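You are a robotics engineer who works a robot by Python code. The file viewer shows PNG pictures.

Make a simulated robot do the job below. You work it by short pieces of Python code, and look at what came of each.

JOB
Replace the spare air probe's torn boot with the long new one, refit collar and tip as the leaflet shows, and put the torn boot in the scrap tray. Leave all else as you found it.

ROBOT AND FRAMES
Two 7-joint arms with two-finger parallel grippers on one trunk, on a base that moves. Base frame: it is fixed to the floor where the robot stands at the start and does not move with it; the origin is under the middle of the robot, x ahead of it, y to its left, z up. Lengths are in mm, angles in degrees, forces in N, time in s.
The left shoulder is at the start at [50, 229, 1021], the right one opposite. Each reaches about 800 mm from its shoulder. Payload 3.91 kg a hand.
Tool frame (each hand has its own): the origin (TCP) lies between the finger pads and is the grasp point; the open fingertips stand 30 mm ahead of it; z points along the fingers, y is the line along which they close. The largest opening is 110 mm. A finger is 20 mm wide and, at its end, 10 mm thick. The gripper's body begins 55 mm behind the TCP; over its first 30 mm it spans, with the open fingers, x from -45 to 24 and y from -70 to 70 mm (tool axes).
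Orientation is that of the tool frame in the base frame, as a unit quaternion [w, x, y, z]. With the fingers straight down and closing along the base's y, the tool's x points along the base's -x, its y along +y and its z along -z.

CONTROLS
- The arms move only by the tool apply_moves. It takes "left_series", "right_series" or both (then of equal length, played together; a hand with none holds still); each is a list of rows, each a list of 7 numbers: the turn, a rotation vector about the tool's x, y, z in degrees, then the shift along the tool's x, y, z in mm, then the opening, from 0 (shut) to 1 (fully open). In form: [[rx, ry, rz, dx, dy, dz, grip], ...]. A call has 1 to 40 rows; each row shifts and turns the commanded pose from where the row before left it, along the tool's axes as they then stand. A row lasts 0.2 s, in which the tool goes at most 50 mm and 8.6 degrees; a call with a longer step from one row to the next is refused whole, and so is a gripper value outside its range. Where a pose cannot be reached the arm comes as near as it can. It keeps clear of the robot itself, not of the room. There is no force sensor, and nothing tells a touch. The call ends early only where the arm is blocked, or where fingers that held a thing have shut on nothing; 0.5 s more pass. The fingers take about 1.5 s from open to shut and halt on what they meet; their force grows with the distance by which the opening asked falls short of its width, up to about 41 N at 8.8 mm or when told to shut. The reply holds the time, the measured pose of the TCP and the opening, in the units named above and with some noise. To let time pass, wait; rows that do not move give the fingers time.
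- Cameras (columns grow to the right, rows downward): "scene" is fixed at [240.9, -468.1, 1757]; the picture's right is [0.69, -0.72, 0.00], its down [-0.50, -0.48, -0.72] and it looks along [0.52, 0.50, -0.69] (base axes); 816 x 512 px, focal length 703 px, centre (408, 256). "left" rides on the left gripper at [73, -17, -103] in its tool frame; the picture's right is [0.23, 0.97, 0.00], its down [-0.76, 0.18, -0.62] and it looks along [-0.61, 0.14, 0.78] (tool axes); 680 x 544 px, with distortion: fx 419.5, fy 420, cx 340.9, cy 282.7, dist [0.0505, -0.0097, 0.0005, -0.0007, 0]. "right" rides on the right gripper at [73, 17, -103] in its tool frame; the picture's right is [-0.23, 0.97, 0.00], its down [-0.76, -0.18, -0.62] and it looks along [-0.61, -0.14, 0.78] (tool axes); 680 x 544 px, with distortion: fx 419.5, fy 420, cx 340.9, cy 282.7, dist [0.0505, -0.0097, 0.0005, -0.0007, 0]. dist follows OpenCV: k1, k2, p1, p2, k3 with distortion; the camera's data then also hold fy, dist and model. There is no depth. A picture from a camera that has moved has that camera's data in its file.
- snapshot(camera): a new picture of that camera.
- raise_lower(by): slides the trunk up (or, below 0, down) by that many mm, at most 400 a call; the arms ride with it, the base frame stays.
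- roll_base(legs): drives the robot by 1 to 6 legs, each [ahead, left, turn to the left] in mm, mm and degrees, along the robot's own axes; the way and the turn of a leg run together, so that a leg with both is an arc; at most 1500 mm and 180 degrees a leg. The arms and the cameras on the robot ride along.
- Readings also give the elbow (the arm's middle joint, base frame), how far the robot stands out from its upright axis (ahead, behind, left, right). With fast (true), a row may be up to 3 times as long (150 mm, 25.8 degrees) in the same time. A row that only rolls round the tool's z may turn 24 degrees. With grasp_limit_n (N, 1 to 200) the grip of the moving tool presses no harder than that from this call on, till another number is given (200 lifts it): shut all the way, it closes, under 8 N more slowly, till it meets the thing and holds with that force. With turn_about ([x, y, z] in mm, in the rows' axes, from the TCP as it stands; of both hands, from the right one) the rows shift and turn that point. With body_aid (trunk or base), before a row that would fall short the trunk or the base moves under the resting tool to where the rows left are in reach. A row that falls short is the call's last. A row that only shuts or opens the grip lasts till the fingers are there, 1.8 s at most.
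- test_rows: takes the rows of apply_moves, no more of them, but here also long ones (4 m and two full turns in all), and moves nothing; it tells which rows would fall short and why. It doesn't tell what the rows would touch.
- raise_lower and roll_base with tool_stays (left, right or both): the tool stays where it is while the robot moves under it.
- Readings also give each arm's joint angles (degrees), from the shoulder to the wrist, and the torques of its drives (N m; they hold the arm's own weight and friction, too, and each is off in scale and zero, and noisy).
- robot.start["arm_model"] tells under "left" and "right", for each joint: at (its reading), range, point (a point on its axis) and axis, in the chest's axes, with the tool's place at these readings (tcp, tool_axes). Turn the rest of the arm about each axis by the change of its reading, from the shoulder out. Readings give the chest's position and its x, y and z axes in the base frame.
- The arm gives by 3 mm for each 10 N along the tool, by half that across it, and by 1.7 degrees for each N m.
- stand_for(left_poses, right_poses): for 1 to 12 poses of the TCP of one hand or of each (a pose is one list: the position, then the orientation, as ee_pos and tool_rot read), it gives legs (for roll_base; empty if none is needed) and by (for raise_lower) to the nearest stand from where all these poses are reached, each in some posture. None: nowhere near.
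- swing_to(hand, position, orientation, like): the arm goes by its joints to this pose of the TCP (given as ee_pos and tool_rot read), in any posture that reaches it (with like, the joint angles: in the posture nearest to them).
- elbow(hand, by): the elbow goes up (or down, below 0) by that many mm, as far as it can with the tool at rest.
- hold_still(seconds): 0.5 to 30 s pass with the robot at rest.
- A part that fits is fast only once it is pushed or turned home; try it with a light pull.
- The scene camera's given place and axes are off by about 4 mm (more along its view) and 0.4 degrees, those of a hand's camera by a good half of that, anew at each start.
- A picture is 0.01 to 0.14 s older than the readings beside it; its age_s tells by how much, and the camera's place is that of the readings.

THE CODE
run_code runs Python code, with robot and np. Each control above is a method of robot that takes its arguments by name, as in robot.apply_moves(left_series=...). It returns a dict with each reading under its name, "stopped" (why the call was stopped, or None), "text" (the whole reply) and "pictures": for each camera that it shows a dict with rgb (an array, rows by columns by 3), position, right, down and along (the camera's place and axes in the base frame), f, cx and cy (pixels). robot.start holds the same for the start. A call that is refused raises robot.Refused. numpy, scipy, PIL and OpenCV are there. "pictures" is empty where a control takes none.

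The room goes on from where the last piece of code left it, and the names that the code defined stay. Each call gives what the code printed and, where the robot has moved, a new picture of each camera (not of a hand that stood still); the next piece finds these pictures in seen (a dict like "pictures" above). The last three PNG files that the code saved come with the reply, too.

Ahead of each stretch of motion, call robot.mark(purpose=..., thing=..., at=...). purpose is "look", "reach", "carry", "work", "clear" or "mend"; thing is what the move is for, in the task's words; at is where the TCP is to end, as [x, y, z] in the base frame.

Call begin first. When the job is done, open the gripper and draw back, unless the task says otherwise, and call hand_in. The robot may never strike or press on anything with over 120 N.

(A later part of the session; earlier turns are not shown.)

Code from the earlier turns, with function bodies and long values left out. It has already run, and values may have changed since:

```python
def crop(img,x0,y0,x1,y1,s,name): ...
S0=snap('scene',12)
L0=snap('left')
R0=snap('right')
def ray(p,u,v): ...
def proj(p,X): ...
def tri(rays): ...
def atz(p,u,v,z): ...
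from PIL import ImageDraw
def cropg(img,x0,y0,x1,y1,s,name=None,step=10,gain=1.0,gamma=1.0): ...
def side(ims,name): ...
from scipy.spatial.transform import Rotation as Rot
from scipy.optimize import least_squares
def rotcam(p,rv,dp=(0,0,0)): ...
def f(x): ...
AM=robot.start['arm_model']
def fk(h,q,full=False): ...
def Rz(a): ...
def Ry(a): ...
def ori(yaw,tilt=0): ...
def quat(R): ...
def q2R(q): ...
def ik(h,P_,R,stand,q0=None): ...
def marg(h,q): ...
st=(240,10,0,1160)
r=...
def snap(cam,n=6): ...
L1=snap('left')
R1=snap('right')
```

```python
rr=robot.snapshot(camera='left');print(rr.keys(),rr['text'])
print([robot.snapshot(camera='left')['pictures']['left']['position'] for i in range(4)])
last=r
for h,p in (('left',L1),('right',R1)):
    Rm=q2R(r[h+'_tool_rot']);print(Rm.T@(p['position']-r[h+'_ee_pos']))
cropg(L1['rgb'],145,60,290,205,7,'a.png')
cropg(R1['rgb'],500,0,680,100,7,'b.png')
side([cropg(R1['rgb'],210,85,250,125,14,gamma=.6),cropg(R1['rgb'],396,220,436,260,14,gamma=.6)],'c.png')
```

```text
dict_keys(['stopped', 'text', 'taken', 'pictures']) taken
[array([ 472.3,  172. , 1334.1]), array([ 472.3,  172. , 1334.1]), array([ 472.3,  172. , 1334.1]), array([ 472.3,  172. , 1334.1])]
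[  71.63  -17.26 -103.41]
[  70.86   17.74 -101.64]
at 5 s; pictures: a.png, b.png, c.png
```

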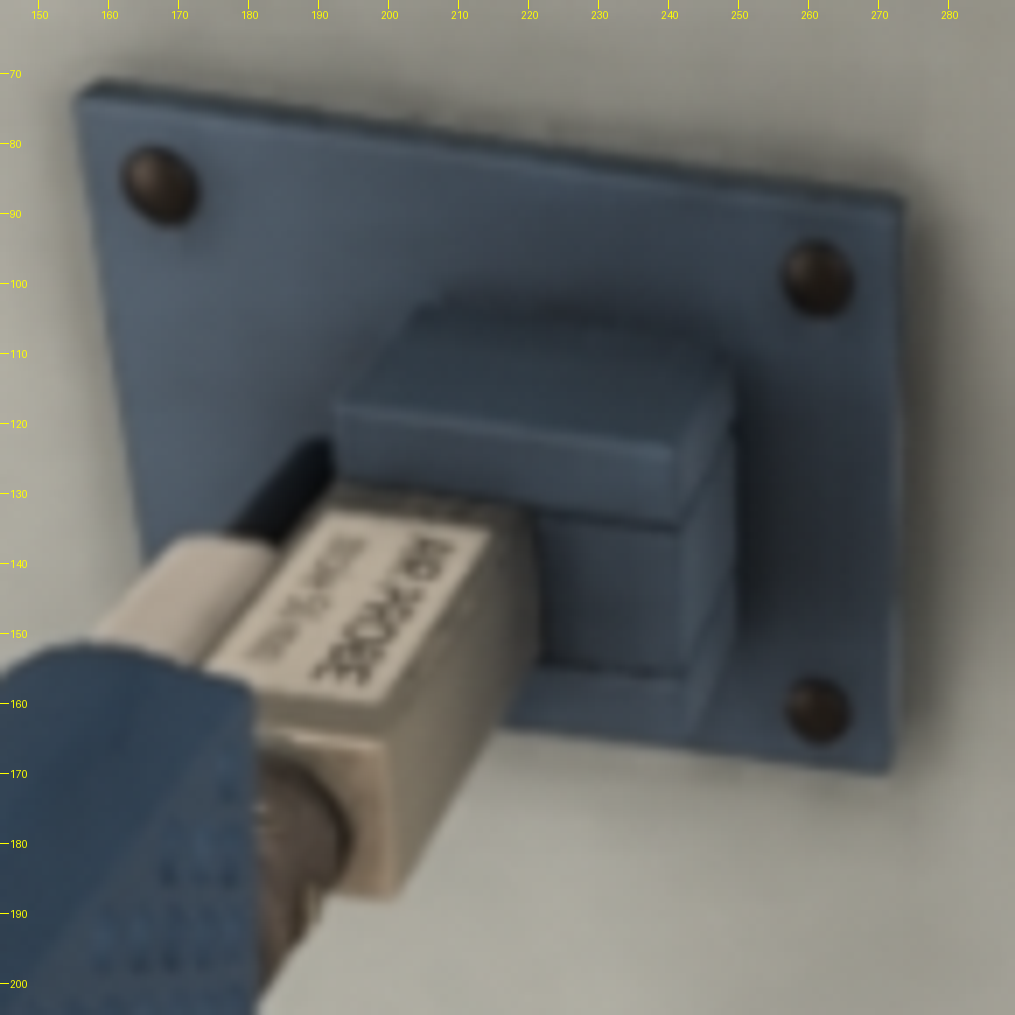

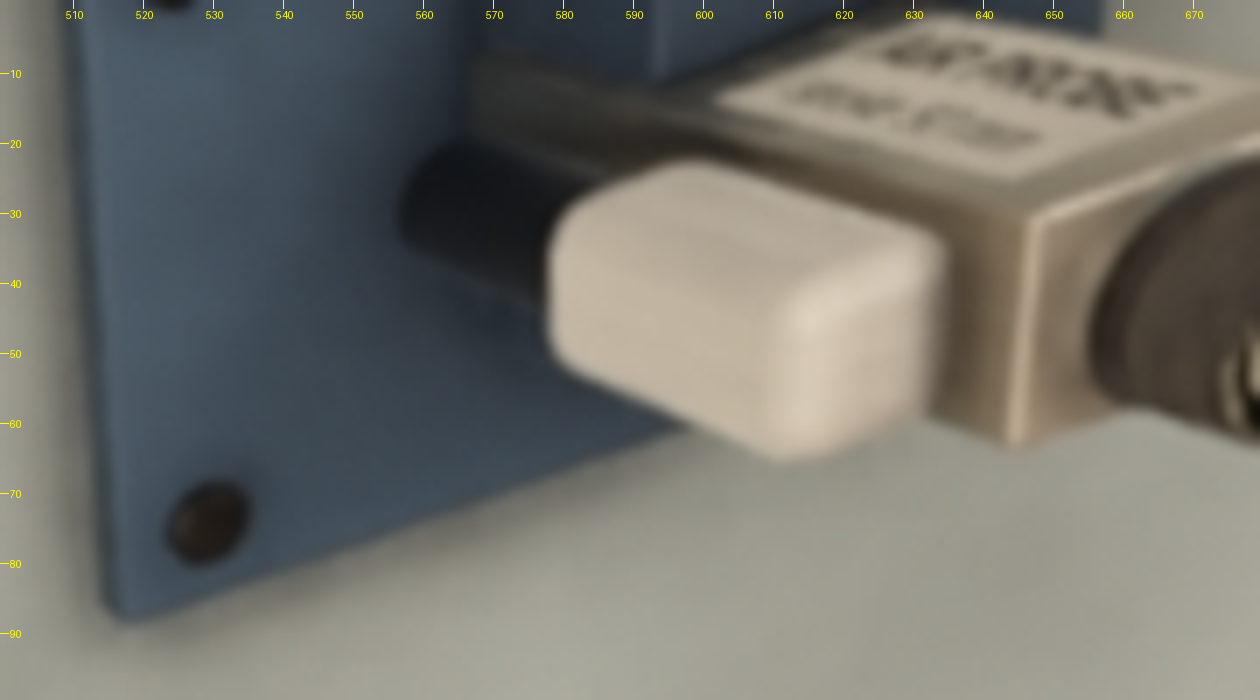

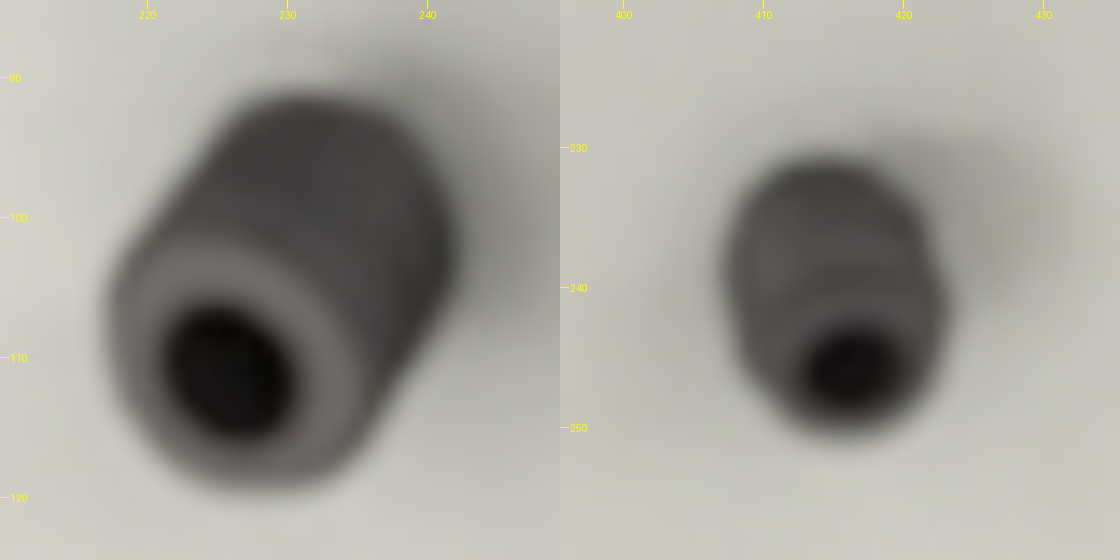

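```python
OBS=[]
def ob(cam,p,**k):
    for n,uv in k.items(): OBS.append((cam,{a:b for a,b in p.items() if a!='rgb'},n,np.array(uv[:2],float),uv[2] if len(uv)>2 else 0.4))
ob('left',L0,NR=(180.6,269),NL=(250.3,276),FR=(185.4,305.2),FL=(250.9,310.8),lbBL=(215.3,312.6,.6),lbBR=(198.3,311.2,.6))
ob('right',R0,NL=(610.7,199),FR=(529,264.8),boot=(306,293.3))
ob('scene',S0,NR=(352.8,392.5),FR=(381.4,363.8),NL=(307.3,361.2),boot=(517,497),sboot=(514.5,343.8),cNR=(340.7,317.7,.6),cNL=(327,309.5,.7))
ob('left',L1,NR=(167.4,86.1),NL=(261.2,99.3),FL=(261.3,161),lbBL=(214.7,135.3,.6),lbBR=(191.3,132.2,.6),cNL=(199,165.7,.7))
ob('right',R1,FR=(529.2,74.2),boot=(225.9,111),sboot=(416.3,245.8),lbBR=(601.5,13.7,.7),cNR=(647,30.5,.7))
def corr(p,x):
    M=np.stack([p['right'],p['down'],p['along']],1)
    U,_,Vt=np.linalg.svd(M);M=U@Vt
    M2=M@Rot.from_rotvec(np.radians(x[:3])).as_matrix()
    q=dict(p);q['right'],q['down'],q['along']=M2.T;q['position']=p['position']+M@x[3:6];return q
CAL={c:np.zeros(6) for c in ['left','right','scene']};PT={}
def bundle(verbose=True):
    names=sorted({o[2] for o in OBS if sum(o2[2]==o[2] for o2 in OBS)>1})
    x0=np.concatenate([CAL[c] for c in CAL]+[tri([ray(o[1],*o[3]) for o in OBS if o[2]==n])[0] for n in names])
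    ci={c:i for i,c in enumerate(CAL)}
    use=[o for o in OBS if o[2] in names]
    def f(x):
        r=[(proj(corr(p,x[6*ci[c]:6*ci[c]+6]),x[18+3*names.index(n):21+3*names.index(n)])[0]-uv)/s for c,p,n,uv,s in use]
        return np.concatenate(r+[x[:18]/np.array([.2]*3+[2]*3+[.2]*3+[2]*3+[.35]*3+[3,3,6])])
    s=least_squares(f,x0);x=s.x;sd=np.sqrt(np.diag(np.linalg.inv(s.jac.T@s.jac)))
    for c in CAL: CAL[c]=x[6*ci[c]:6*ci[c]+6];print(c,CAL[c],sd[6*ci[c]:6*ci[c]+6])
    for i,n in enumerate(names): PT[n]=x[18+3*i:21+3*i];print(n,PT[n],sd[18+3*i:21+3*i])
    res=s.fun[:2*len(use)].reshape(-1,2);print('rms',np.sqrt((res**2).mean()),[(o[0],o[2],e) for o,e in zip(use,res) if np.abs(e).max()>2])
bundle()
def C(cam,p): return corr(p,CAL[cam])
ax=np.mean([PT[n] for n in ['NR','NL','FR','FL']],0)[:2];print(ax)
for z in [985,1030,1040,1060,1065,1070]: print(z,proj(C('scene',S0),[*ax,z]))
```

```text
left [ 0.15  0.23 -0.24 -0.81 -0.02  1.53] [0.15 0.14 0.13 1.65 1.64 1.6 ]
right [ 0.02  0.1  -0.01  0.41  0.17 -1.98] [0.15 0.14 0.12 1.62 1.64 1.57]
scene [-0.36 -0.3  -0.07 -0.11  0.94  1.62] [0.16 0.14 0.17 2.53 2.65 2.83]
FL [683.78 127.32 860.36] [1.94 1.86 2.79]
FR [694.98  31.39 860.47] [1.65 1.84 2.06]
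NL [616.68 119.39 860.76] [1.65 1.83 2.08]
NR [627.43  24.34 860.52] [1.68 1.85 2.06]
boot [ 653.3  -264.88  887.14] [1.69 1.82 2.24]
cNL [644.91  88.04 986.01] [1.74 1.75 2.3 ]
cNR [647.22  60.61 987.79] [2.29 3.46 5.31]
lbBL [643.32  85.57 917.8 ] [2.   1.85 2.89]
lbBR [645.99  63.55 917.79] [1.61 1.78 1.95]
sboot [863.36 -99.65 871.71] [2.7  1.9  3.84]
rms 0.26330749509330054 []
[655.72  75.61]
985 [[338.36 310.35]]
1030 [[336.06 289.22]]
1040 [[335.53 284.34]]
1060 [[334.44 274.36]]
1065 [[334.16 271.83]]
1070 [[333.89 269.27]]
at 5 s; pictures: none, as the robot has not moved
```

```python
from scipy.interpolate import PchipInterpolator
PAIR={'left':[],'right':[]}
def camM(p):
    M=np.stack([p['right'],p['down'],p['along']],1);U,_,Vt=np.linalg.svd(M);return U@Vt
def logpair(r,ps=None):
    for h in PAIR:
        p=ps[h] if ps else robot.snapshot(camera=h)['pictures'][h]
        M=camM(p);PAIR[h].append((M.T@(np.array(r[h+'_ee_pos'])-p['position']),M.T@q2R(r[h+'_tool_rot'])))
logpair(robot.start,robot.start['pictures']);logpair(last)
def tcp(h,p=None):
    if p is None: p=robot.snapshot(camera=h)['pictures'][h]
    M=camM(p);t=np.mean([a for a,b in PAIR[h]],0);R=Rot.from_matrix([b for a,b in PAIR[h]]).mean().as_matrix()
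    return p['position']+M@t,M@R
CMD={h:list(tcp(h)) for h in PAIR}
# state: x,y,z,yaw,tilt,opening(mm)
ST={h:np.array([*CMD[h][0],0,0,110.]) for h in PAIR}
def path(h,wps,v=35,w=8.0,n=None,gv=14):
    W=np.array([ST[h]]+[list(x) for x in wps],float)
    def cost(D): return np.maximum.reduce([np.linalg.norm(D[:,:3],axis=1)/v,np.hypot(D[:,3],D[:,4])/w,np.abs(D[:,5])/gv])
    s=np.concatenate([[0],np.cumsum(np.maximum(cost(np.diff(W,axis=0)),1e-3)**.7)])
    F=PchipInterpolator(s,W)(np.linspace(0,s[-1],600))
    c=np.concatenate([[0],np.cumsum(cost(np.diff(F,axis=0))+1e-9)])
    if n is None: n=int(np.ceil(c[-1]+1.7))
    sp=np.ones(n)
    if n>=4: sp[0]=.45;sp[1]=.85;sp[-2]=.7;sp[-1]=.3
    t=np.cumsum(sp)/sp.sum()*c[-1]
    return np.stack([np.interp(t,c,F[:,k]) for k in range(6)],1)
def torows(h,S):
    p,R=CMD[h];rows=[]
    for s in S:
        R2=ori(s[3],s[4]);rv=Rot.from_matrix(R.T@R2).as_rotvec(degrees=True);d=R.T@(s[:3]-p)
        rows.append([float(round(x,4)) for x in [*rv,*d,np.clip(s[5]/110,0,1)]]);p,R=s[:3].copy(),R2
    return rows,[p,R]
def report(r,hs):
    if r.get('stopped'): print('STOPPED',r['stopped'])
    for h in hs:
        p,R=tcp(h)
        print(h,'t',r['time_s'],'cmd',ST[h],'err',p-CMD[h][0],'rot',Rot.from_matrix(R@CMD[h][1].T).as_rotvec(degrees=True),'w',r[h+'_gripper_width'],'\n   q',r[h+'_joint angles'],'tau',r[h+'_joint torques'])
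def run(left=None,right=None,test=False,**kw):
    global last
    S={h:np.atleast_2d(np.array(s,float)) for h,s in (('left',left),('right',right)) if s is not None}
    n=max(len(s) for s in S.values())
    S={h:np.vstack([s]+[s[-1:]]*(n-len(s))) for h,s in S.items()}
    RW={h:torows(h,s) for h,s in S.items()}
    args={h+'_series':RW[h][0] for h in S}
    if test:
        print(n,'rows:',robot.test_rows(**args)['text']);return
    r=robot.apply_moves(**args,**kw);last=r
    for h in S: CMD[h]=RW[h][1];ST[h]=S[h][-1].copy()
    logpair(r);report(r,S);return r
Sx=path('left',[[620,112,1195,-110,0,60]])
run(left=path('left',[[620,112,1195,-110,0,60],[*ax,1115,-225,0,46]]),test=True)
robot.mark(purpose="reach",thing="probe tip",at=[655.7,75.6,1075])
r=run(left=Sx);print(r['text'],r['pictures'].keys())
```

```text
30 rows: every row is in reach
left t 8.1 cmd [ 620.  112. 1195. -110.    0.   60.] err [ 0.86 -0.58 -0.37] rot [-0.07  0.28 -0.03] w 60.4 
   q [127.6, 31.3, -93.9, 100.4, 124.9, -99.4, -39.1] tau [11.53, -0.23, 4.92, -3.22, 0.02, -0.07, -0.05]
time_s: 8.1
left_ee_pos: [621.7, 111.0, 1195.9]
left_tool_rot: [-0.001, 0.819, 0.574, -0.002]
left_gripper_width: 60.4
left_joint angles: [127.6, 31.3, -93.9, 100.4, 124.9, -99.4, -39.1]
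left_joint torques: [11.53, -0.23, 4.92, -3.22, 0.02, -0.07, -0.05]
left_elbow: [508.7, 382.4, 1324.5]
right_ee_pos: [626.6, -145.1, 1214.0]
right_tool_rot: [0.001, -0.001, 1.0, 0.0]
right_gripper_width: 109.9
right_joint angles: [142.7, 36.5, -111.9, 100.0, -47.9, 95.6, -122.6]
right_joint torques: [10.49, -2.44, 4.87, -2.45, -0.14, 0.11, 0.12]
right_elbow: [456.1, -389.6, 1359.1]
left joints allow a turn about the tool's z of: [140.0, -240.0]
trunk travel left (down, up): [-378.0, 125.0]
robot x, y, heading: [241.2, 6.0, 0.2]
stands out: [441.0, 295.0, 432.0, 468.0]
chest position: [240.2, 9.8, 1158.4]
chest axes: [[1.0, 0.0017, -0.0001], [-0.0017, 1.0, 0.0001], [0.0001, -0.0001, 1.0]] dict_keys([])
at 8 s; pictures: scene, left
```

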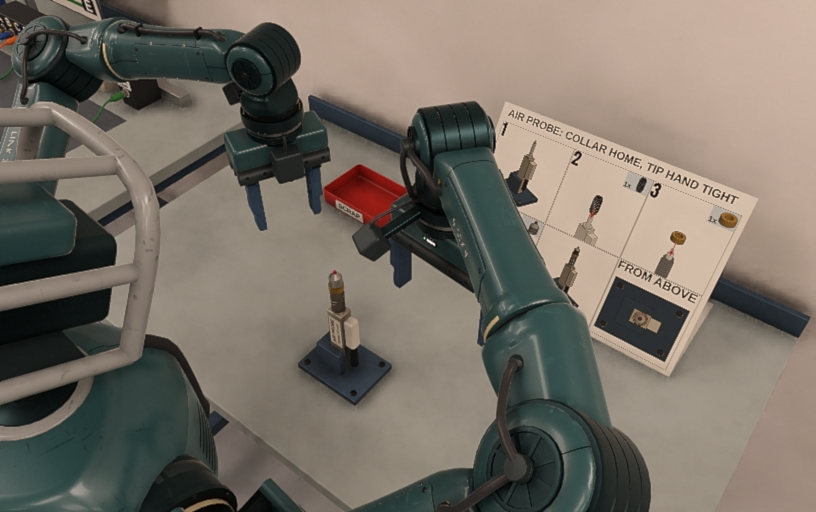

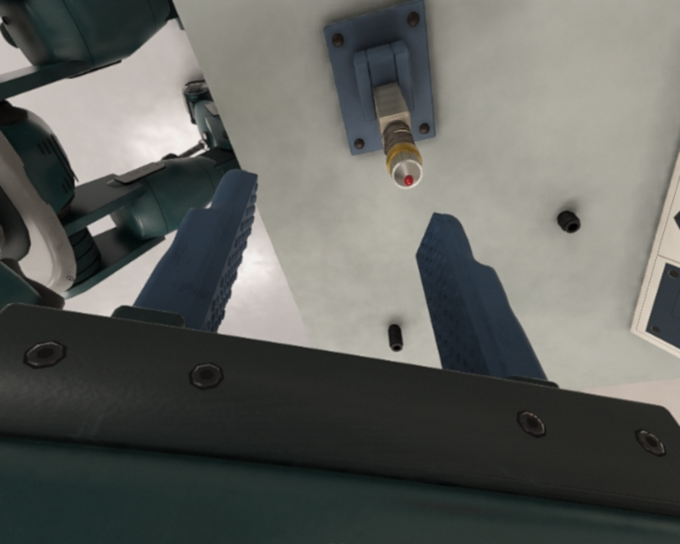

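```python
L2=snap('left')
def blob(p,u,v,r,kind='dark'):
    im=p['rgb']
    for it in range(3):
        x0,y0=int(round(u))-r,int(round(v))-r
        a=im[max(y0,0):y0+2*r+1,max(x0,0):x0+2*r+1];yy,xx=np.mgrid[max(y0,0):max(y0,0)+a.shape[0],max(x0,0):max(x0,0)+a.shape[1]]
        m=np.hypot(xx-u,yy-v)<=r
        if kind=='red': g=(a[...,0]-a[...,1])/(a.sum(2)+30)
        elif kind=='bolt': g=(a[...,0]-a[...,2])
        else: g=-a.mean(2)
        lo,hi=np.percentile(g[m],[25,90]);w=np.clip(((g-lo)/(hi-lo)-.35)/.3,0,1)*m
        u,v=(w*xx).sum()/w.sum(),(w*yy).sum()/w.sum()
    return round(u,2),round(v,2)
def auto(cam,p,names,r=10):
    d={}
    for n in names:
        uv=proj(C(cam,p),PT[n])[0];d[n]=blob(p,*uv,r,'red' if n=='ball' else 'bolt');print(n,uv,d[n])
    ob(cam,p,**d)
auto('left',L2,['NR','NL','FR','FL'])
ob('left',L2,ball=blob(L2,409,180,8,'red'));ob('scene',S0,ball=blob(S0,334,272,4,'red'));print(OBS[-2][3],OBS[-1][3])
side([cropg(L2['rgb'],365,80,440,200,8),cropg(L2['rgb'],380,318,412,358,10,gamma=.6),cropg(L2['rgb'],550,202,590,242,10,gamma=.6)],'a.png')
print(proj(C('left',L2),[PT['boot'],PT['sboot']]))
bundle()
```

```text
NR [359.2  142.67] (np.float64(358.77), np.float64(143.7))
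NL [338.15  38.48] (np.float64(337.47), np.float64(39.73))
FR [424.72 128.09] (np.float64(424.0), np.float64(128.38))
FL [413.5   17.32] (np.float64(412.98), np.float64(18.84))
[408.13 180.08] [334.33 271.91]
[[395.7  348.63]
 [572.92 227.98]]
left [ 0.22  0.21 -0.26 -0.63  0.06  1.11] [0.13 0.1  0.1  1.02 1.36 1.34]
right [ 0.04  0.09 -0.03  0.43 -0.19 -2.01] [0.13 0.12 0.12 1.22 1.34 1.43]
scene [-0.37 -0.29 -0.12 -0.74  1.46  1.65] [0.14 0.13 0.14 2.38 2.57 2.68]
FL [683.48 126.95 859.75] [0.54 0.36 2.25]
FR [694.55  31.43 859.92] [0.43 0.44 1.9 ]
NL [616.03 119.18 860.62] [0.34 0.29 1.93]
NR [626.87  24.02 860.39] [0.35 0.41 1.94]
ball [ 654.52   74.96 1065.13] [0.54 0.7  1.65]
boot [ 652.86 -264.92  886.9 ] [0.87 0.86 2.11]
cNL [644.39  87.87 985.9 ] [0.98 0.61 2.25]
cNR [647.06  61.16 986.51] [1.78 3.01 5.12]
lbBL [642.81  85.35 917.61] [1.34 0.71 2.84]
lbBR [645.43  63.36 917.75] [0.56 0.47 1.89]
sboot [862.64 -99.7  871.77] [2.24 0.9  3.64]
rms 0.2767125620812491 []
at 8 s; pictures: a.png
```

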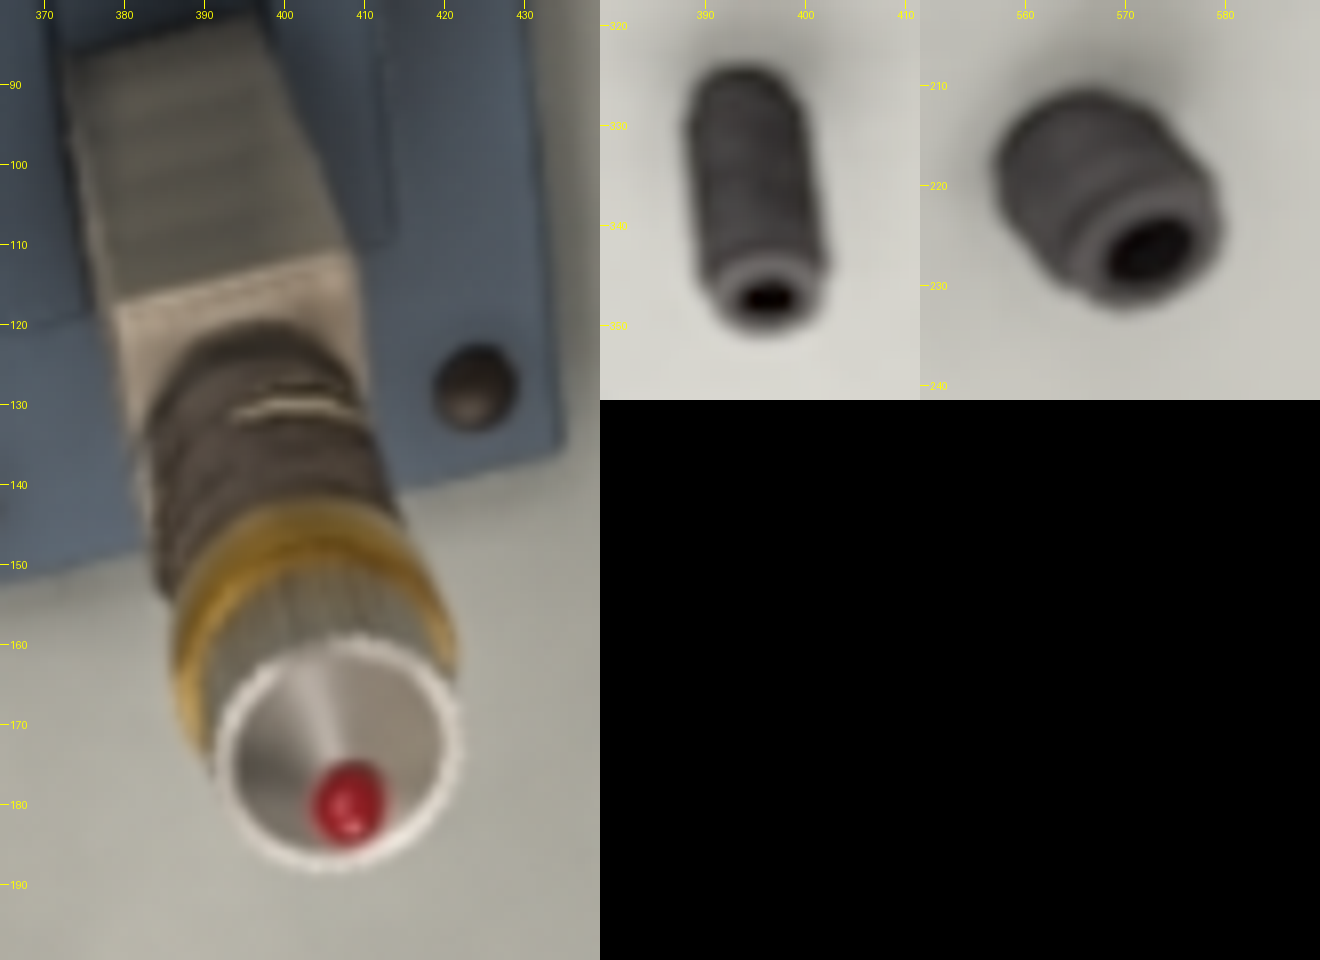

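```python
ob('left',L2,boot=(396.1,347.3),sboot=(572.4,226.6))
ax=np.array([655.0,75.3])
r=run(left=path('left',[[650,80,1150,-190,0,48],[*ax,1108,-228,0,42]]))
L3=snap('left');S3=snap('scene')
cropg(L3['rgb'],290,60,420,230,6,'a.png')
cropg(S3['rgb'],290,200,390,330,8,'b.png')
```

```text
left t 11.8 cmd [ 655.    75.3 1108.  -228.     0.    42. ] err [ 0.18 -1.11  1.31] rot [-0.09 -0.    0.08] w 44.2 
   q [106.3, 25.7, -84.2, 99.7, 106.9, -99.8, -151.7] tau [13.34, 0.98, 5.97, -1.38, 0.0, -0.04, -0.02]
at 12 s; pictures: scene, left, a.png, b.png
```

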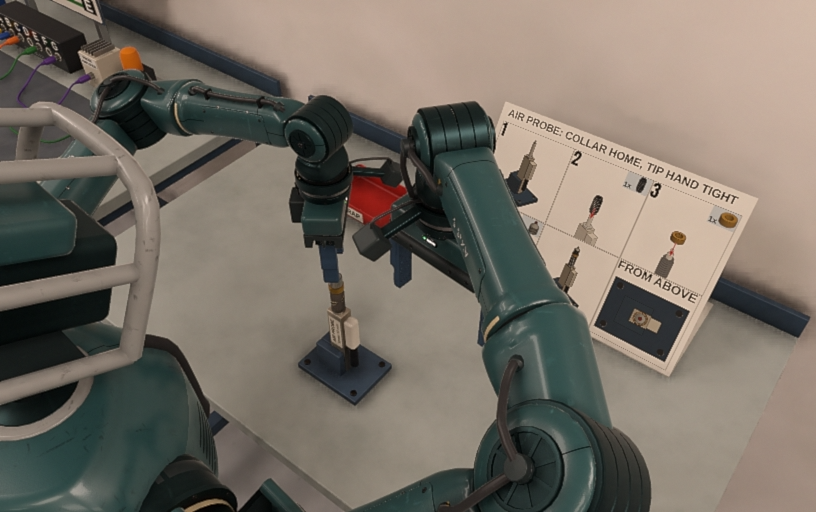

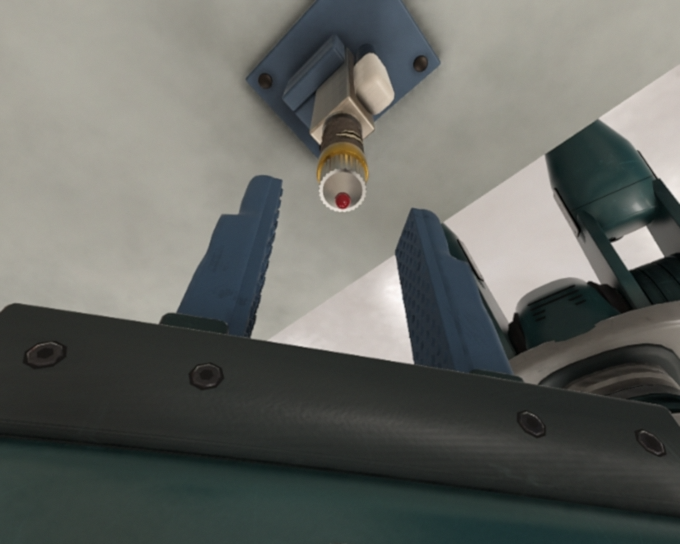

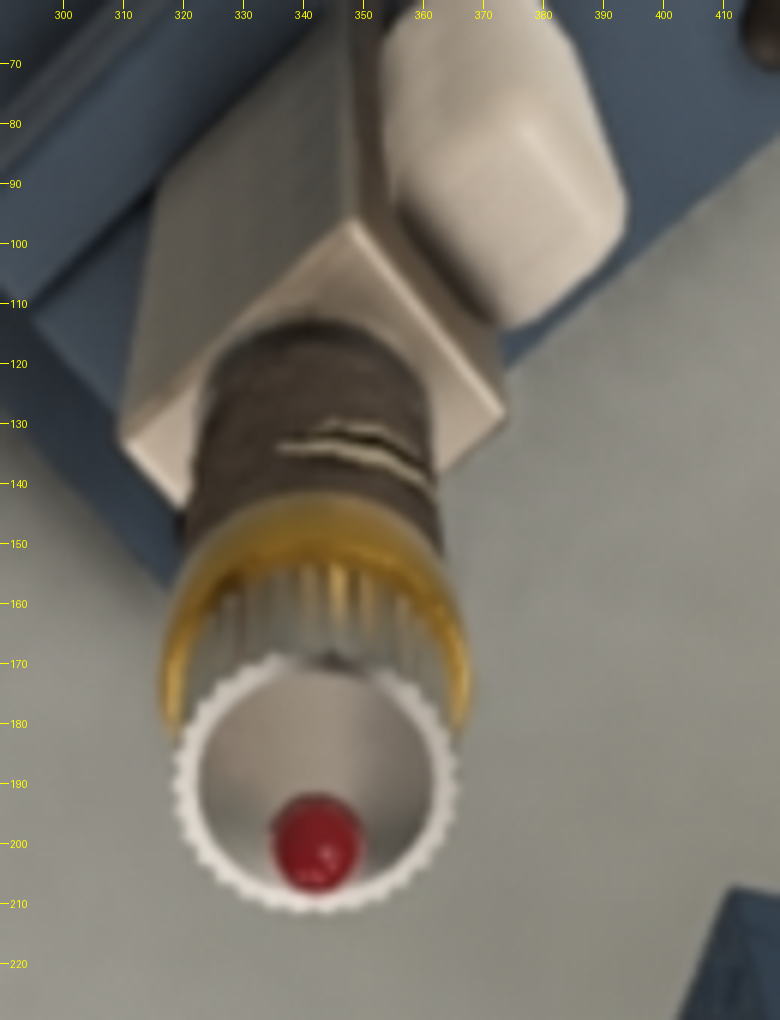

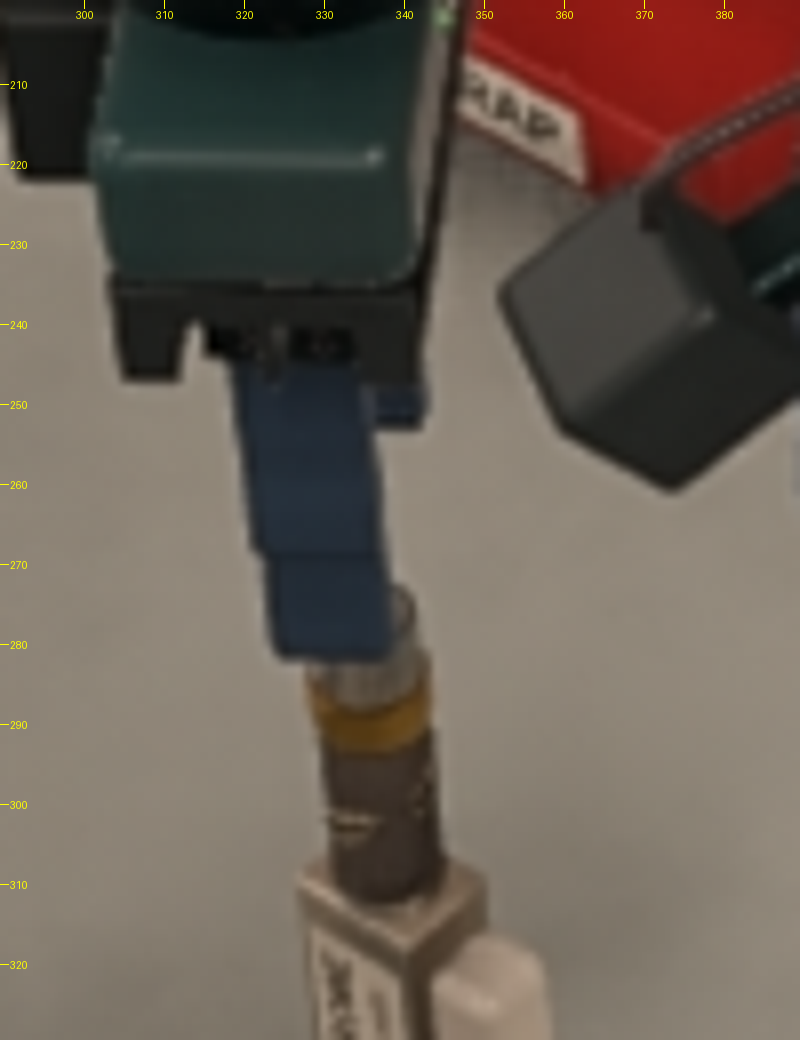

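```python
auto('left',L3,['FR','FL','ball'],13)
ob('left',L3,rim=(342.0,189.8));ob('left',L2,rim=(406.7,173.5))
bundle()
def circ(c,r,z,n=60):
    t=np.linspace(0,2*np.pi,n);return np.stack([c[0]+r*np.cos(t),c[1]+r*np.sin(t),np.full(n,z)],1)
def over(cam,p,box,s,curves,name=None,**k):
    im=cropg(p['rgb'],*box,s,**k);d=ImageDraw.Draw(im)
    for i,c in enumerate(curves):
        uv=(proj(C(cam,p),c)-box[:2]+.5)*s
        col=[(0,255,0),(0,255,255),(255,0,255),(255,255,255),(255,80,0),(80,120,255)][i%6]
        for u,v in uv: d.ellipse([u-1,v-1,u+1,v+1],fill=col)
    if name: im.save(name)
    return im
def fingers(h,p,w):
    t,R=tcp(h,p);o=[]
    for s in (-1,1):
        c=np.array([[10,s*w/2,0],[10,s*w/2,30],[-10,s*w/2,30],[-10,s*w/2,0]])
        pts=np.vstack([np.linspace(c[i],c[i+1],15) for i in range(3)]+[np.linspace([10,s*w/2,30],[10,s*(w/2+10),30],10)]);o.append(t+pts@R.T)
    return o
a=PT['ball'][:2]
cs=[circ(a,9.5,PT['rim'][2]),circ(a,11,1042),circ(a,11,1032),circ(a,10,990)]
over('left',L3,(230,90,460,290),5,cs+fingers('left',L3,44.2),'a.png',gamma=.7)
over('scene',S0,(315,262,365,332),14,cs,'b.png')
```

```text
Traceback (most recent call last):
  File "code14", line 2, in <module>
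    auto('left',L3,['FR','FL','ball'],13)
    ~~~~^^^^^^^^^^^^^^^^^^^^^^^^^^^^^^^^^
  File "code12", line 18, in auto
    uv=proj(C(cam,p),PT[n])[0];d[n]=blob(p,*uv,r,'red' if n=='ball' else 'bolt');print(n,uv,d[n])
                                    ~~~~^^^^^^^^^^^^^^^^^^^^^^^^^^^^^^^^^^^^^^^^
  File "code12", line 12, in blob
    lo,hi=np.percentile(g[m],[25,90]);w=np.clip(((g-lo)/(hi-lo)-.35)/.3,0,1)*m
          ~~~~~~~~~~~~~^^^^^^^^^^^^^^
IndexError: index -1 is out of bounds for axis 0 with size 0
at 12 s; pictures: none, as the robot has not moved
```

```python
auto('left',L3,['NR','FL','ball'],13)
ob('left',L3,rim=(342.0,189.8));ob('left',L2,rim=(406.7,173.5))
bundle()
def circ(c,r,z,n=60):
    t=np.linspace(0,2*np.pi,n);return np.stack([c[0]+r*np.cos(t),c[1]+r*np.sin(t),np.full(n,z)],1)
def over(cam,p,box,s,curves,name=None,**k):
    im=cropg(p['rgb'],*box,s,**k);d=ImageDraw.Draw(im)
    for i,c in enumerate(curves):
        uv=(proj(C(cam,p),c)-box[:2]+.5)*s
        col=[(0,255,0),(0,255,255),(255,0,255),(255,255,255),(255,80,0),(80,120,255)][i%6]
        for u,v in uv: d.ellipse([u-1,v-1,u+1,v+1],fill=col)
    if name: im.save(name)
    return im
def fingers(h,p,w):
    t,R=tcp(h,p);o=[]
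    for s in (-1,1):
        c=np.array([[10,s*w/2,0],[10,s*w/2,30],[-10,s*w/2,30],[-10,s*w/2,0]])
        pts=np.vstack([np.linspace(c[i],c[i+1],15) for i in range(3)]+[np.linspace([10,s*w/2,30],[10,s*(w/2+10),30],10)]);o.append(t+pts@R.T)
    return o
a=PT['ball'][:2]
cs=[circ(a,9.5,PT['rim'][2]),circ(a,11,1042),circ(a,11,1032),circ(a,10,990)]
over('left',L3,(230,90,460,290),5,cs+fingers('left',L3,44.2),'a.png',gamma=.7)
over('scene',S0,(315,262,365,332),14,cs,'b.png')
```

```text
NR [418.35  64.56] (np.float64(420.2), np.float64(63.31))
FL [264.17  81.3 ] (np.float64(264.89), np.float64(80.67))
ball [343.11 200.  ] (np.float64(342.43), np.float64(200.41))
left [ 0.23  0.11 -0.23 -0.22  0.7   0.82] [0.07 0.05 0.06 0.26 0.99 1.18]
right [ 0.03  0.15  0.06  0.21 -0.6  -1.17] [0.13 0.11 0.09 1.19 1.3  1.25]
scene [-0.41 -0.26 -0.03 -1.01  0.36  0.5 ] [0.14 0.12 0.11 2.22 2.44 2.45]
FL [683.43 126.52 860.51] [0.24 0.23 1.7 ]
FR [694.28  31.2  860.9 ] [0.37 0.33 1.7 ]
NL [615.96 118.94 861.52] [0.29 0.23 1.7 ]
NR [626.79  23.33 861.07] [0.22 0.22 1.64]
ball [ 654.47   75.05 1066.44] [0.18 0.17 1.53]
boot [ 653.42 -264.7   885.09] [0.51 0.7  1.79]
cNL [644.49  87.77 986.66] [0.85 0.55 2.07]
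cNR [647.09  60.74 987.25] [1.76 3.01 5.08]
lbBL [643.02  85.04 918.27] [1.31 0.66 2.67]
lbBR [645.54  63.08 918.56] [0.5  0.4  1.72]
rim [ 654.63   75.15 1057.63] [0.18 0.17 1.57]
sboot [863.63 -99.26 869.73] [0.72 0.56 1.91]
rms 0.5453647814254792 [('left', 'NR', array([-2.07,  0.69]))]
at 12 s; pictures: a.png, b.png
```

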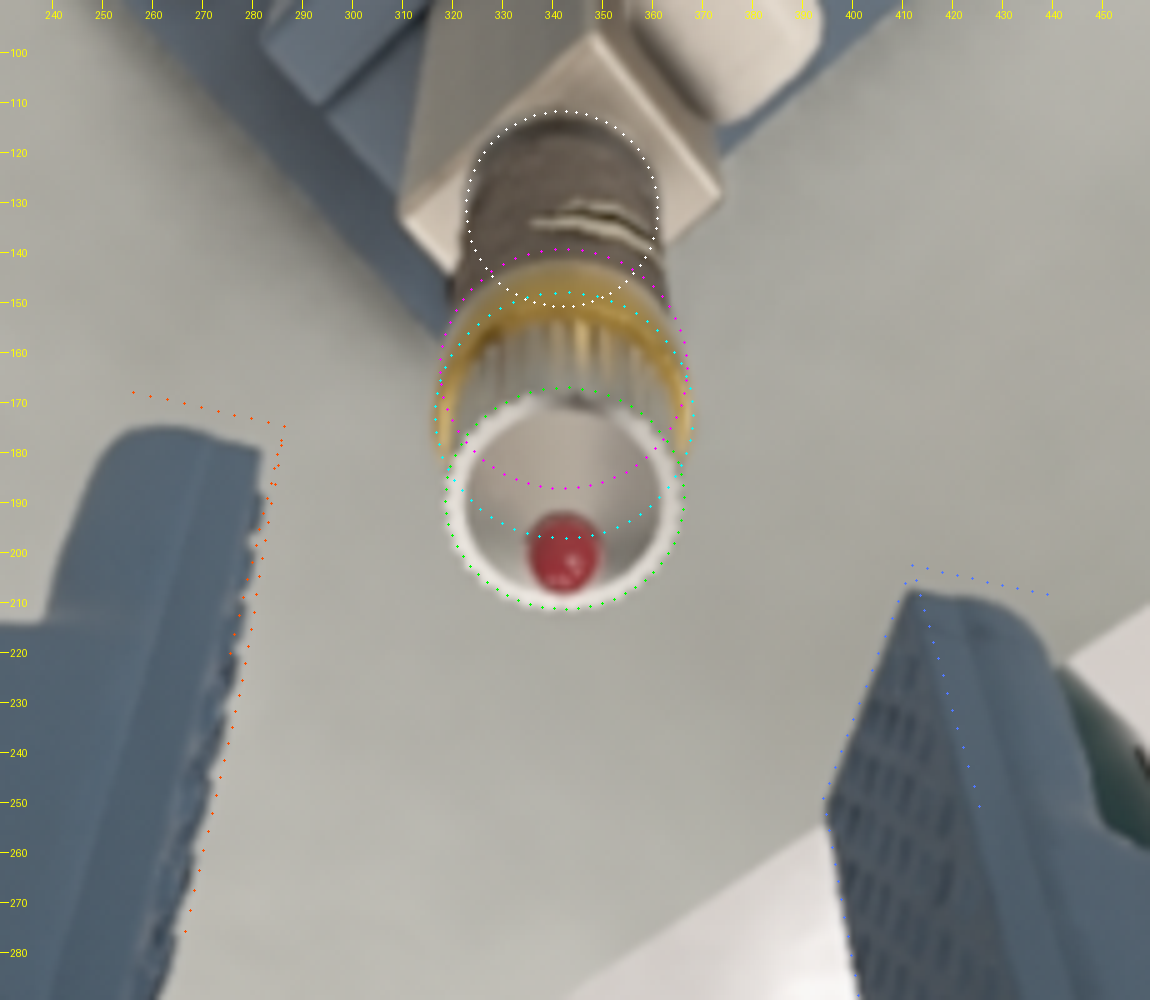

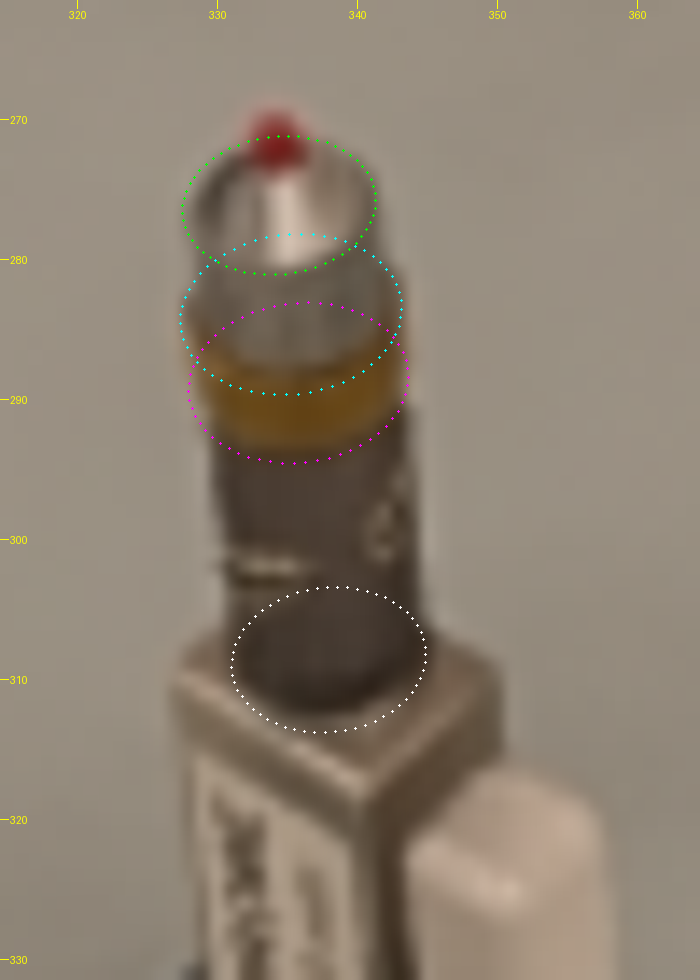

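```python
ax=np.array([654.6,75.1])
r=run(left=path('left',[[ax[0]-.1,ax[1]+.6,1074.6,-228,0,30]],v=10,gv=5))
L4=snap('left');print(tcp('left',L4)[0])
cs=[circ(ax,9.5,1057.6),circ(ax,10.8,1043.5),circ(ax,10.8,1034.5)]
over('left',L4,(230,110,460,310),5,cs+fingers('left',L4,r['left_gripper_width']),'a.png',gamma=.7)
auto('left',L4,['ball'],16)
```

```text
left t 13.3 cmd [ 654.5   75.7 1074.6 -228.     0.    30. ] err [-0.16 -0.54  0.4 ] rot [0.05 0.07 0.05] w 30.2 
   q [102.8, 26.5, -85.8, 102.4, 103.5, -97.1, -150.9] tau [13.25, 0.68, 5.71, -1.33, -0.04, 0.07, -0.02]
[ 654.34   75.16 1075.  ]
ball [343.77 247.32] (np.float64(344.63), np.float64(247.79))
at 13 s; pictures: scene, left, a.png
```

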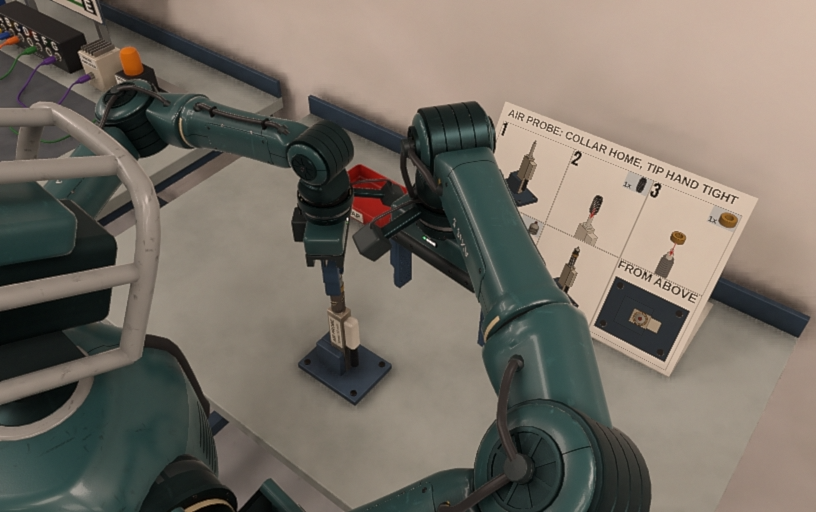

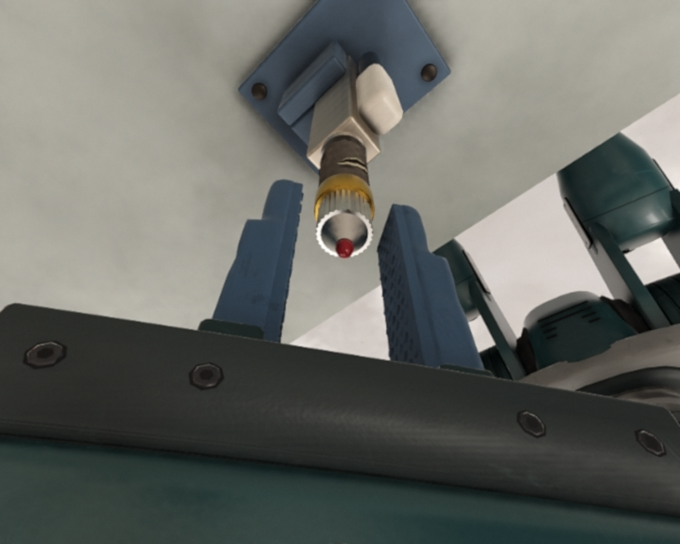

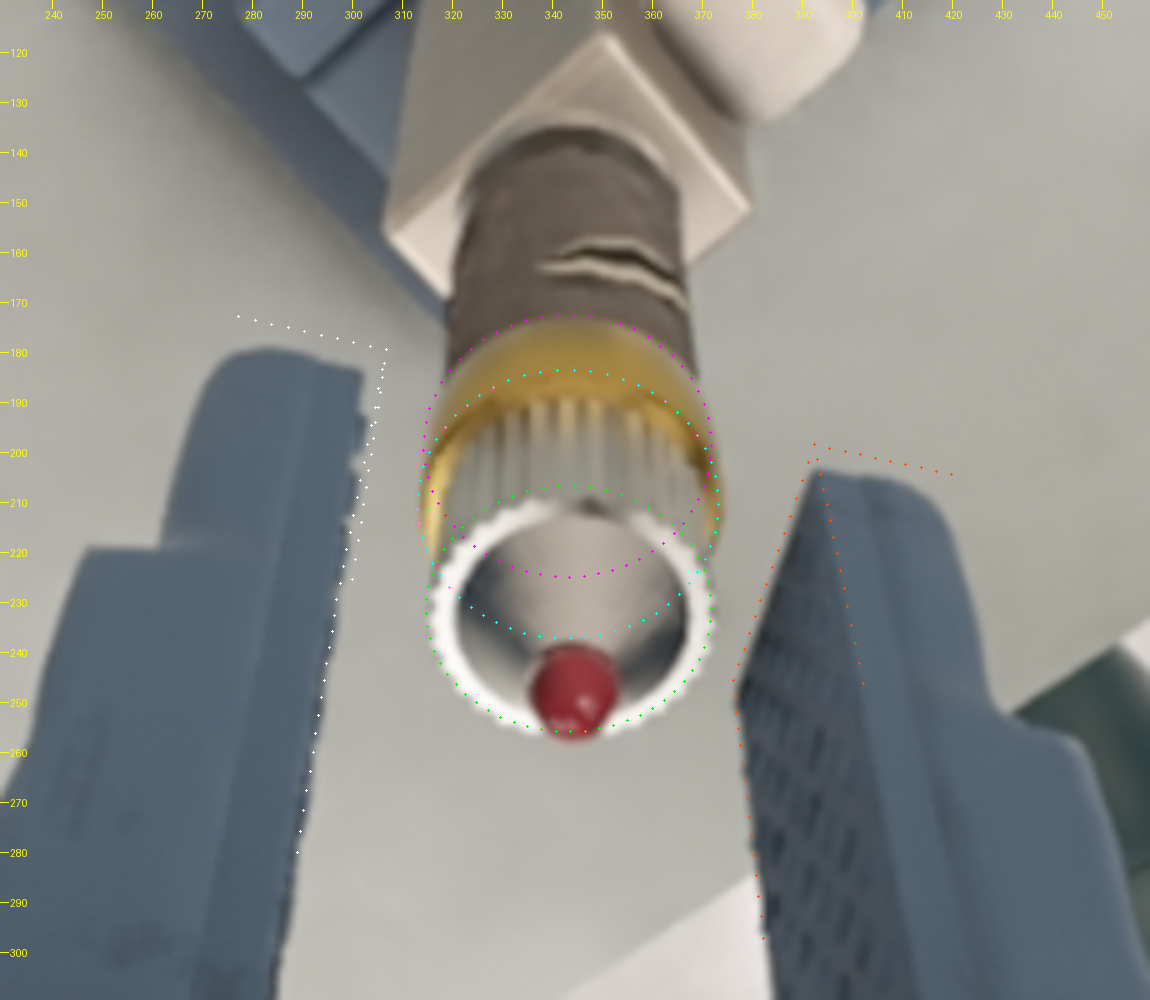

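```python
side([cropg(L1['rgb'],160,140,200,220,7,gamma=.6),cropg(L1['rgb'],468,215,518,285,7,gamma=.6),cropg(L0['rgb'],160,140,200,220,7,gamma=.6),cropg(L0['rgb'],468,215,518,285,7,gamma=.6)],'a.png')
side([cropg(R1['rgb'],170,212,220,282,9,gamma=.6),cropg(R1['rgb'],485,140,535,220,9,gamma=.6)],'b.png')
for h,p in (('left',L1),('right',R1)):
    t,R=tcp(h,p);print(h,proj(C(h,p),t+np.array([[10,-55,30],[-10,-55,30],[10,55,30],[-10,55,30]])@R.T))
```

```text
left [[183.93 151.61]
 [183.89 206.29]
 [498.78 221.48]
 [474.88 265.44]]
right [[181.22 222.61]
 [205.18 266.63]
 [496.68 154.26]
 [496.53 208.66]]
at 13 s; pictures: a.png, b.png
```

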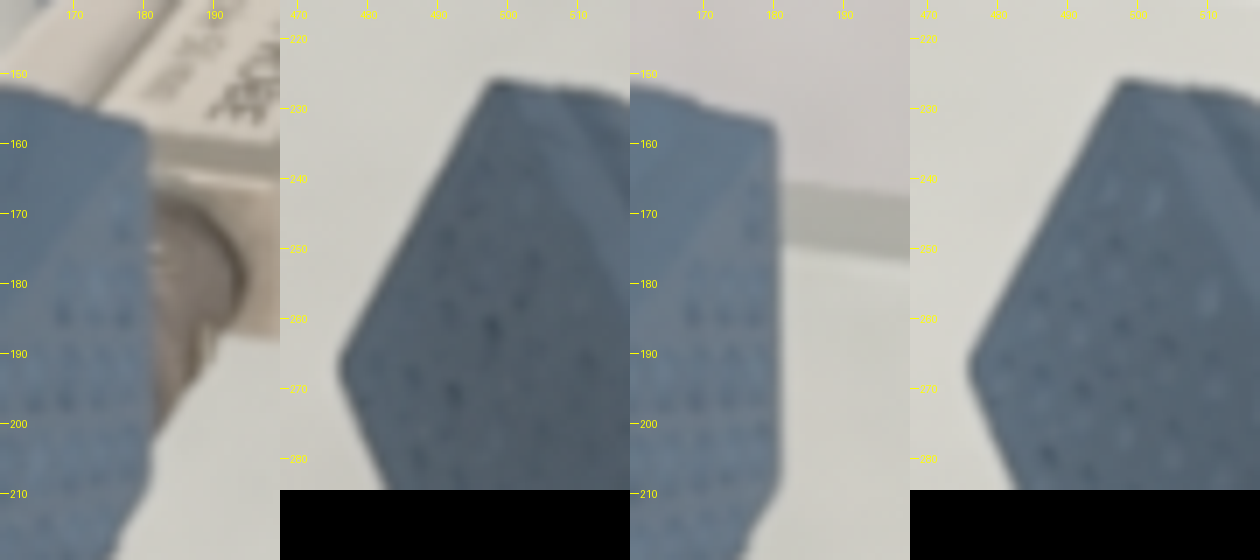

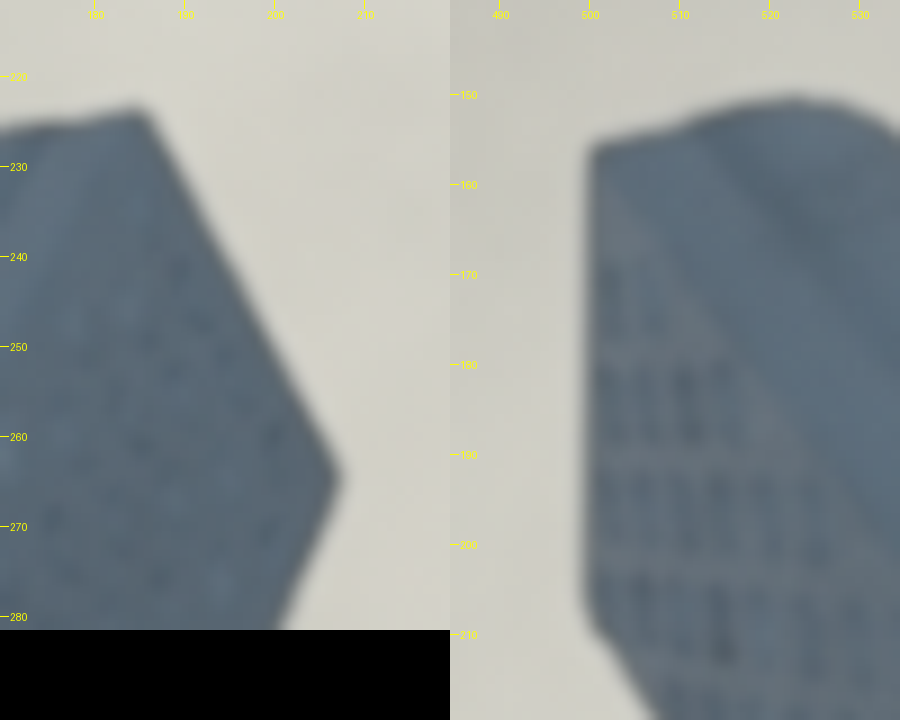

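```python
FO=[('left',L1,110.1,1,-1,(181,157.3)),('left',L1,110.1,-1,-1,(181.2,208.5)),('left',L1,110.1,1,1,(497.5,225.3)),('left',L1,110.1,-1,1,(475.3,267)),
('left',L3,44.2,1,-1,(282,179.5)),('left',L3,44.2,1,1,(411,207)),('left',L3,44.2,-1,1,(394.3,252)),
('left',L4,30.2,1,-1,(302.5,183.5)),('left',L4,30.2,1,1,(392.5,203)),('left',L4,30.2,-1,1,(376.3,249)),
('right',R1,109.9,1,-1,(185.5,223)),('right',R1,109.9,-1,-1,(208,265)),('right',R1,109.9,1,1,(499.7,155.5)),('right',R1,109.9,-1,1,(499.2,207.5))]
def bundle(show=None):
    names=sorted({o[2] for o in OBS if sum(o2[2]==o[2] for o2 in OBS)>1})
    x0=np.concatenate([CAL[c] for c in CAL]+[tri([ray(o[1],*o[3]) for o in OBS if o[2]==n])[0] for n in names]+[[9.5,0,30]])
    ci={c:i for i,c in enumerate(CAL)}
    use=[o for o in OBS if o[2] in names];TT=[tcp(o[0],o[1]) for o in FO]
    def f(x):
        r=[(proj(corr(p,x[6*ci[c]:6*ci[c]+6]),x[18+3*names.index(n):21+3*names.index(n)])[0]-uv)/s for c,p,n,uv,s in use]
        hw,dy,zt=x[-3:]
        r+=[(proj(corr(p,x[6*ci[c]:6*ci[c]+6]),t+R@[sx*hw,sy*(w/2+dy),zt])[0]-uv)/.7 for (c,p,w,sx,sy,uv),(t,R) in zip(FO,TT)]
        return np.concatenate(r+[x[:18]/np.array([.2]*3+[2]*3+[.2]*3+[2]*3+[.35]*3+[3,3,6]),[(zt-30)/.3]])
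    s=least_squares(f,x0);x=s.x;sd=np.sqrt(np.diag(np.linalg.inv(s.jac.T@s.jac)))
    for c in CAL: CAL[c]=x[6*ci[c]:6*ci[c]+6];print(c,CAL[c],sd[6*ci[c]:6*ci[c]+6])
    for i,n in enumerate(names):
        PT[n]=x[18+3*i:21+3*i]
        if show is None or n in show: print(n,PT[n],sd[18+3*i:21+3*i])
    res=s.fun[:2*len(use)].reshape(-1,2);print('rms',np.sqrt((res**2).mean()),[(o[0],o[2],e) for o,e in zip(use,res) if np.abs(e).max()>2.5],'finger',x[-3:],np.abs(s.fun[2*len(use):2*len(use)+2*len(FO)]).max())
auto('left',L4,['NR','FL'],14);ob('left',L4,rim=(344.3,233.2))
bundle()
```

```text
NR [427.74  71.55] (np.float64(428.68), np.float64(72.49))
FL [258.41  90.16] (np.float64(258.92), np.float64(91.2))
left [-0.01 -0.02 -0.15  0.44 -1.12  1.02] [0.05 0.03 0.05 0.13 0.23 0.5 ]
right [ 0.06  0.19  0.1  -1.02 -0.18 -2.42] [0.06 0.06 0.06 0.24 0.29 0.51]
scene [-0.3  -0.28  0.01 -0.41  2.82  1.25] [0.13 0.12 0.1  2.21 2.34 2.11]
FL [683.25 126.03 861.39] [0.17 0.19 0.84]
FR [693.83  30.79 861.66] [0.34 0.3  0.94]
NL [616.01 118.75 861.97] [0.28 0.23 0.94]
NR [626.53  23.25 861.66] [0.19 0.18 0.78]
ball [ 654.48   74.53 1064.83] [0.15 0.13 0.43]
boot [ 652.54 -265.22  885.97] [0.43 0.56 1.09]
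cNL [644.44  87.64 985.95] [0.85 0.54 1.55]
cNR [646.74  60.73 987.21] [1.56 2.77 4.59]
lbBL [642.62  84.97 919.12] [1.3  0.65 2.29]
lbBR [645.11  62.96 919.12] [0.46 0.38 1.04]
rim [ 654.53   74.62 1055.97] [0.16 0.13 0.45]
sboot [862.73 -99.8  870.38] [0.66 0.49 1.21]
rms 0.8854308527044372 [] finger [ 9.58  0.39 29.98] 2.4537029066803893
at 13 s; pictures: none, as the robot has not moved
```

```python
ax=np.array([654.5,74.6])
def st_(h,**k):
    s=ST[h].copy()
    for n,v in k.items(): s['x y z yaw tilt w'.split().index(n)]=v
    return s
r=run(left=[st_('left',w=0)])
L5=snap('left');print(tcp('left',L5)[0],blob(L5,344,247,16,'red'))
robot.mark(purpose="work",thing="probe tip",at=[654.5,74.6,1076])
r=run(left=path('left',[[ax[0],ax[1]+.3,1075.4,-108,0,0]],gv=1e3))
L6=snap('left');print(tcp('left',L6)[0],blob(L6,344,247,16,'red'))
side([cropg(L5['rgb'],280,120,410,290,5),cropg(L6['rgb'],280,120,410,290,5)],'a.png')
```

```text
left t 14.1 cmd [ 654.5   75.7 1074.6 -228.     0.     0. ] err [-0.47 -0.76  0.34] rot [-0.02  0.11  0.07] w 17.6 
   q [102.8, 26.5, -85.8, 102.4, 103.5, -97.1, -150.8] tau [13.18, 1.19, 5.7, -1.96, -0.21, -0.16, -0.06]
[ 654.03   74.94 1074.94] (np.float64(342.98), np.float64(247.45))
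left t 17.8 cmd [ 654.5   74.9 1075.4 -108.     0.     0. ] err [ 0.33 -0.97 -1.13] rot [-0.34  0.15 -0.1 ] w 17.6 
   q [111.4, 26.3, -96.0, 102.2, 109.6, -89.2, -33.4] tau [14.77, 3.11, 6.5, -3.96, -0.83, -0.47, -0.01]
[ 654.83   73.93 1074.27] (np.float64(342.33), np.float64(247.59))
at 18 s; pictures: scene, left, a.png
```

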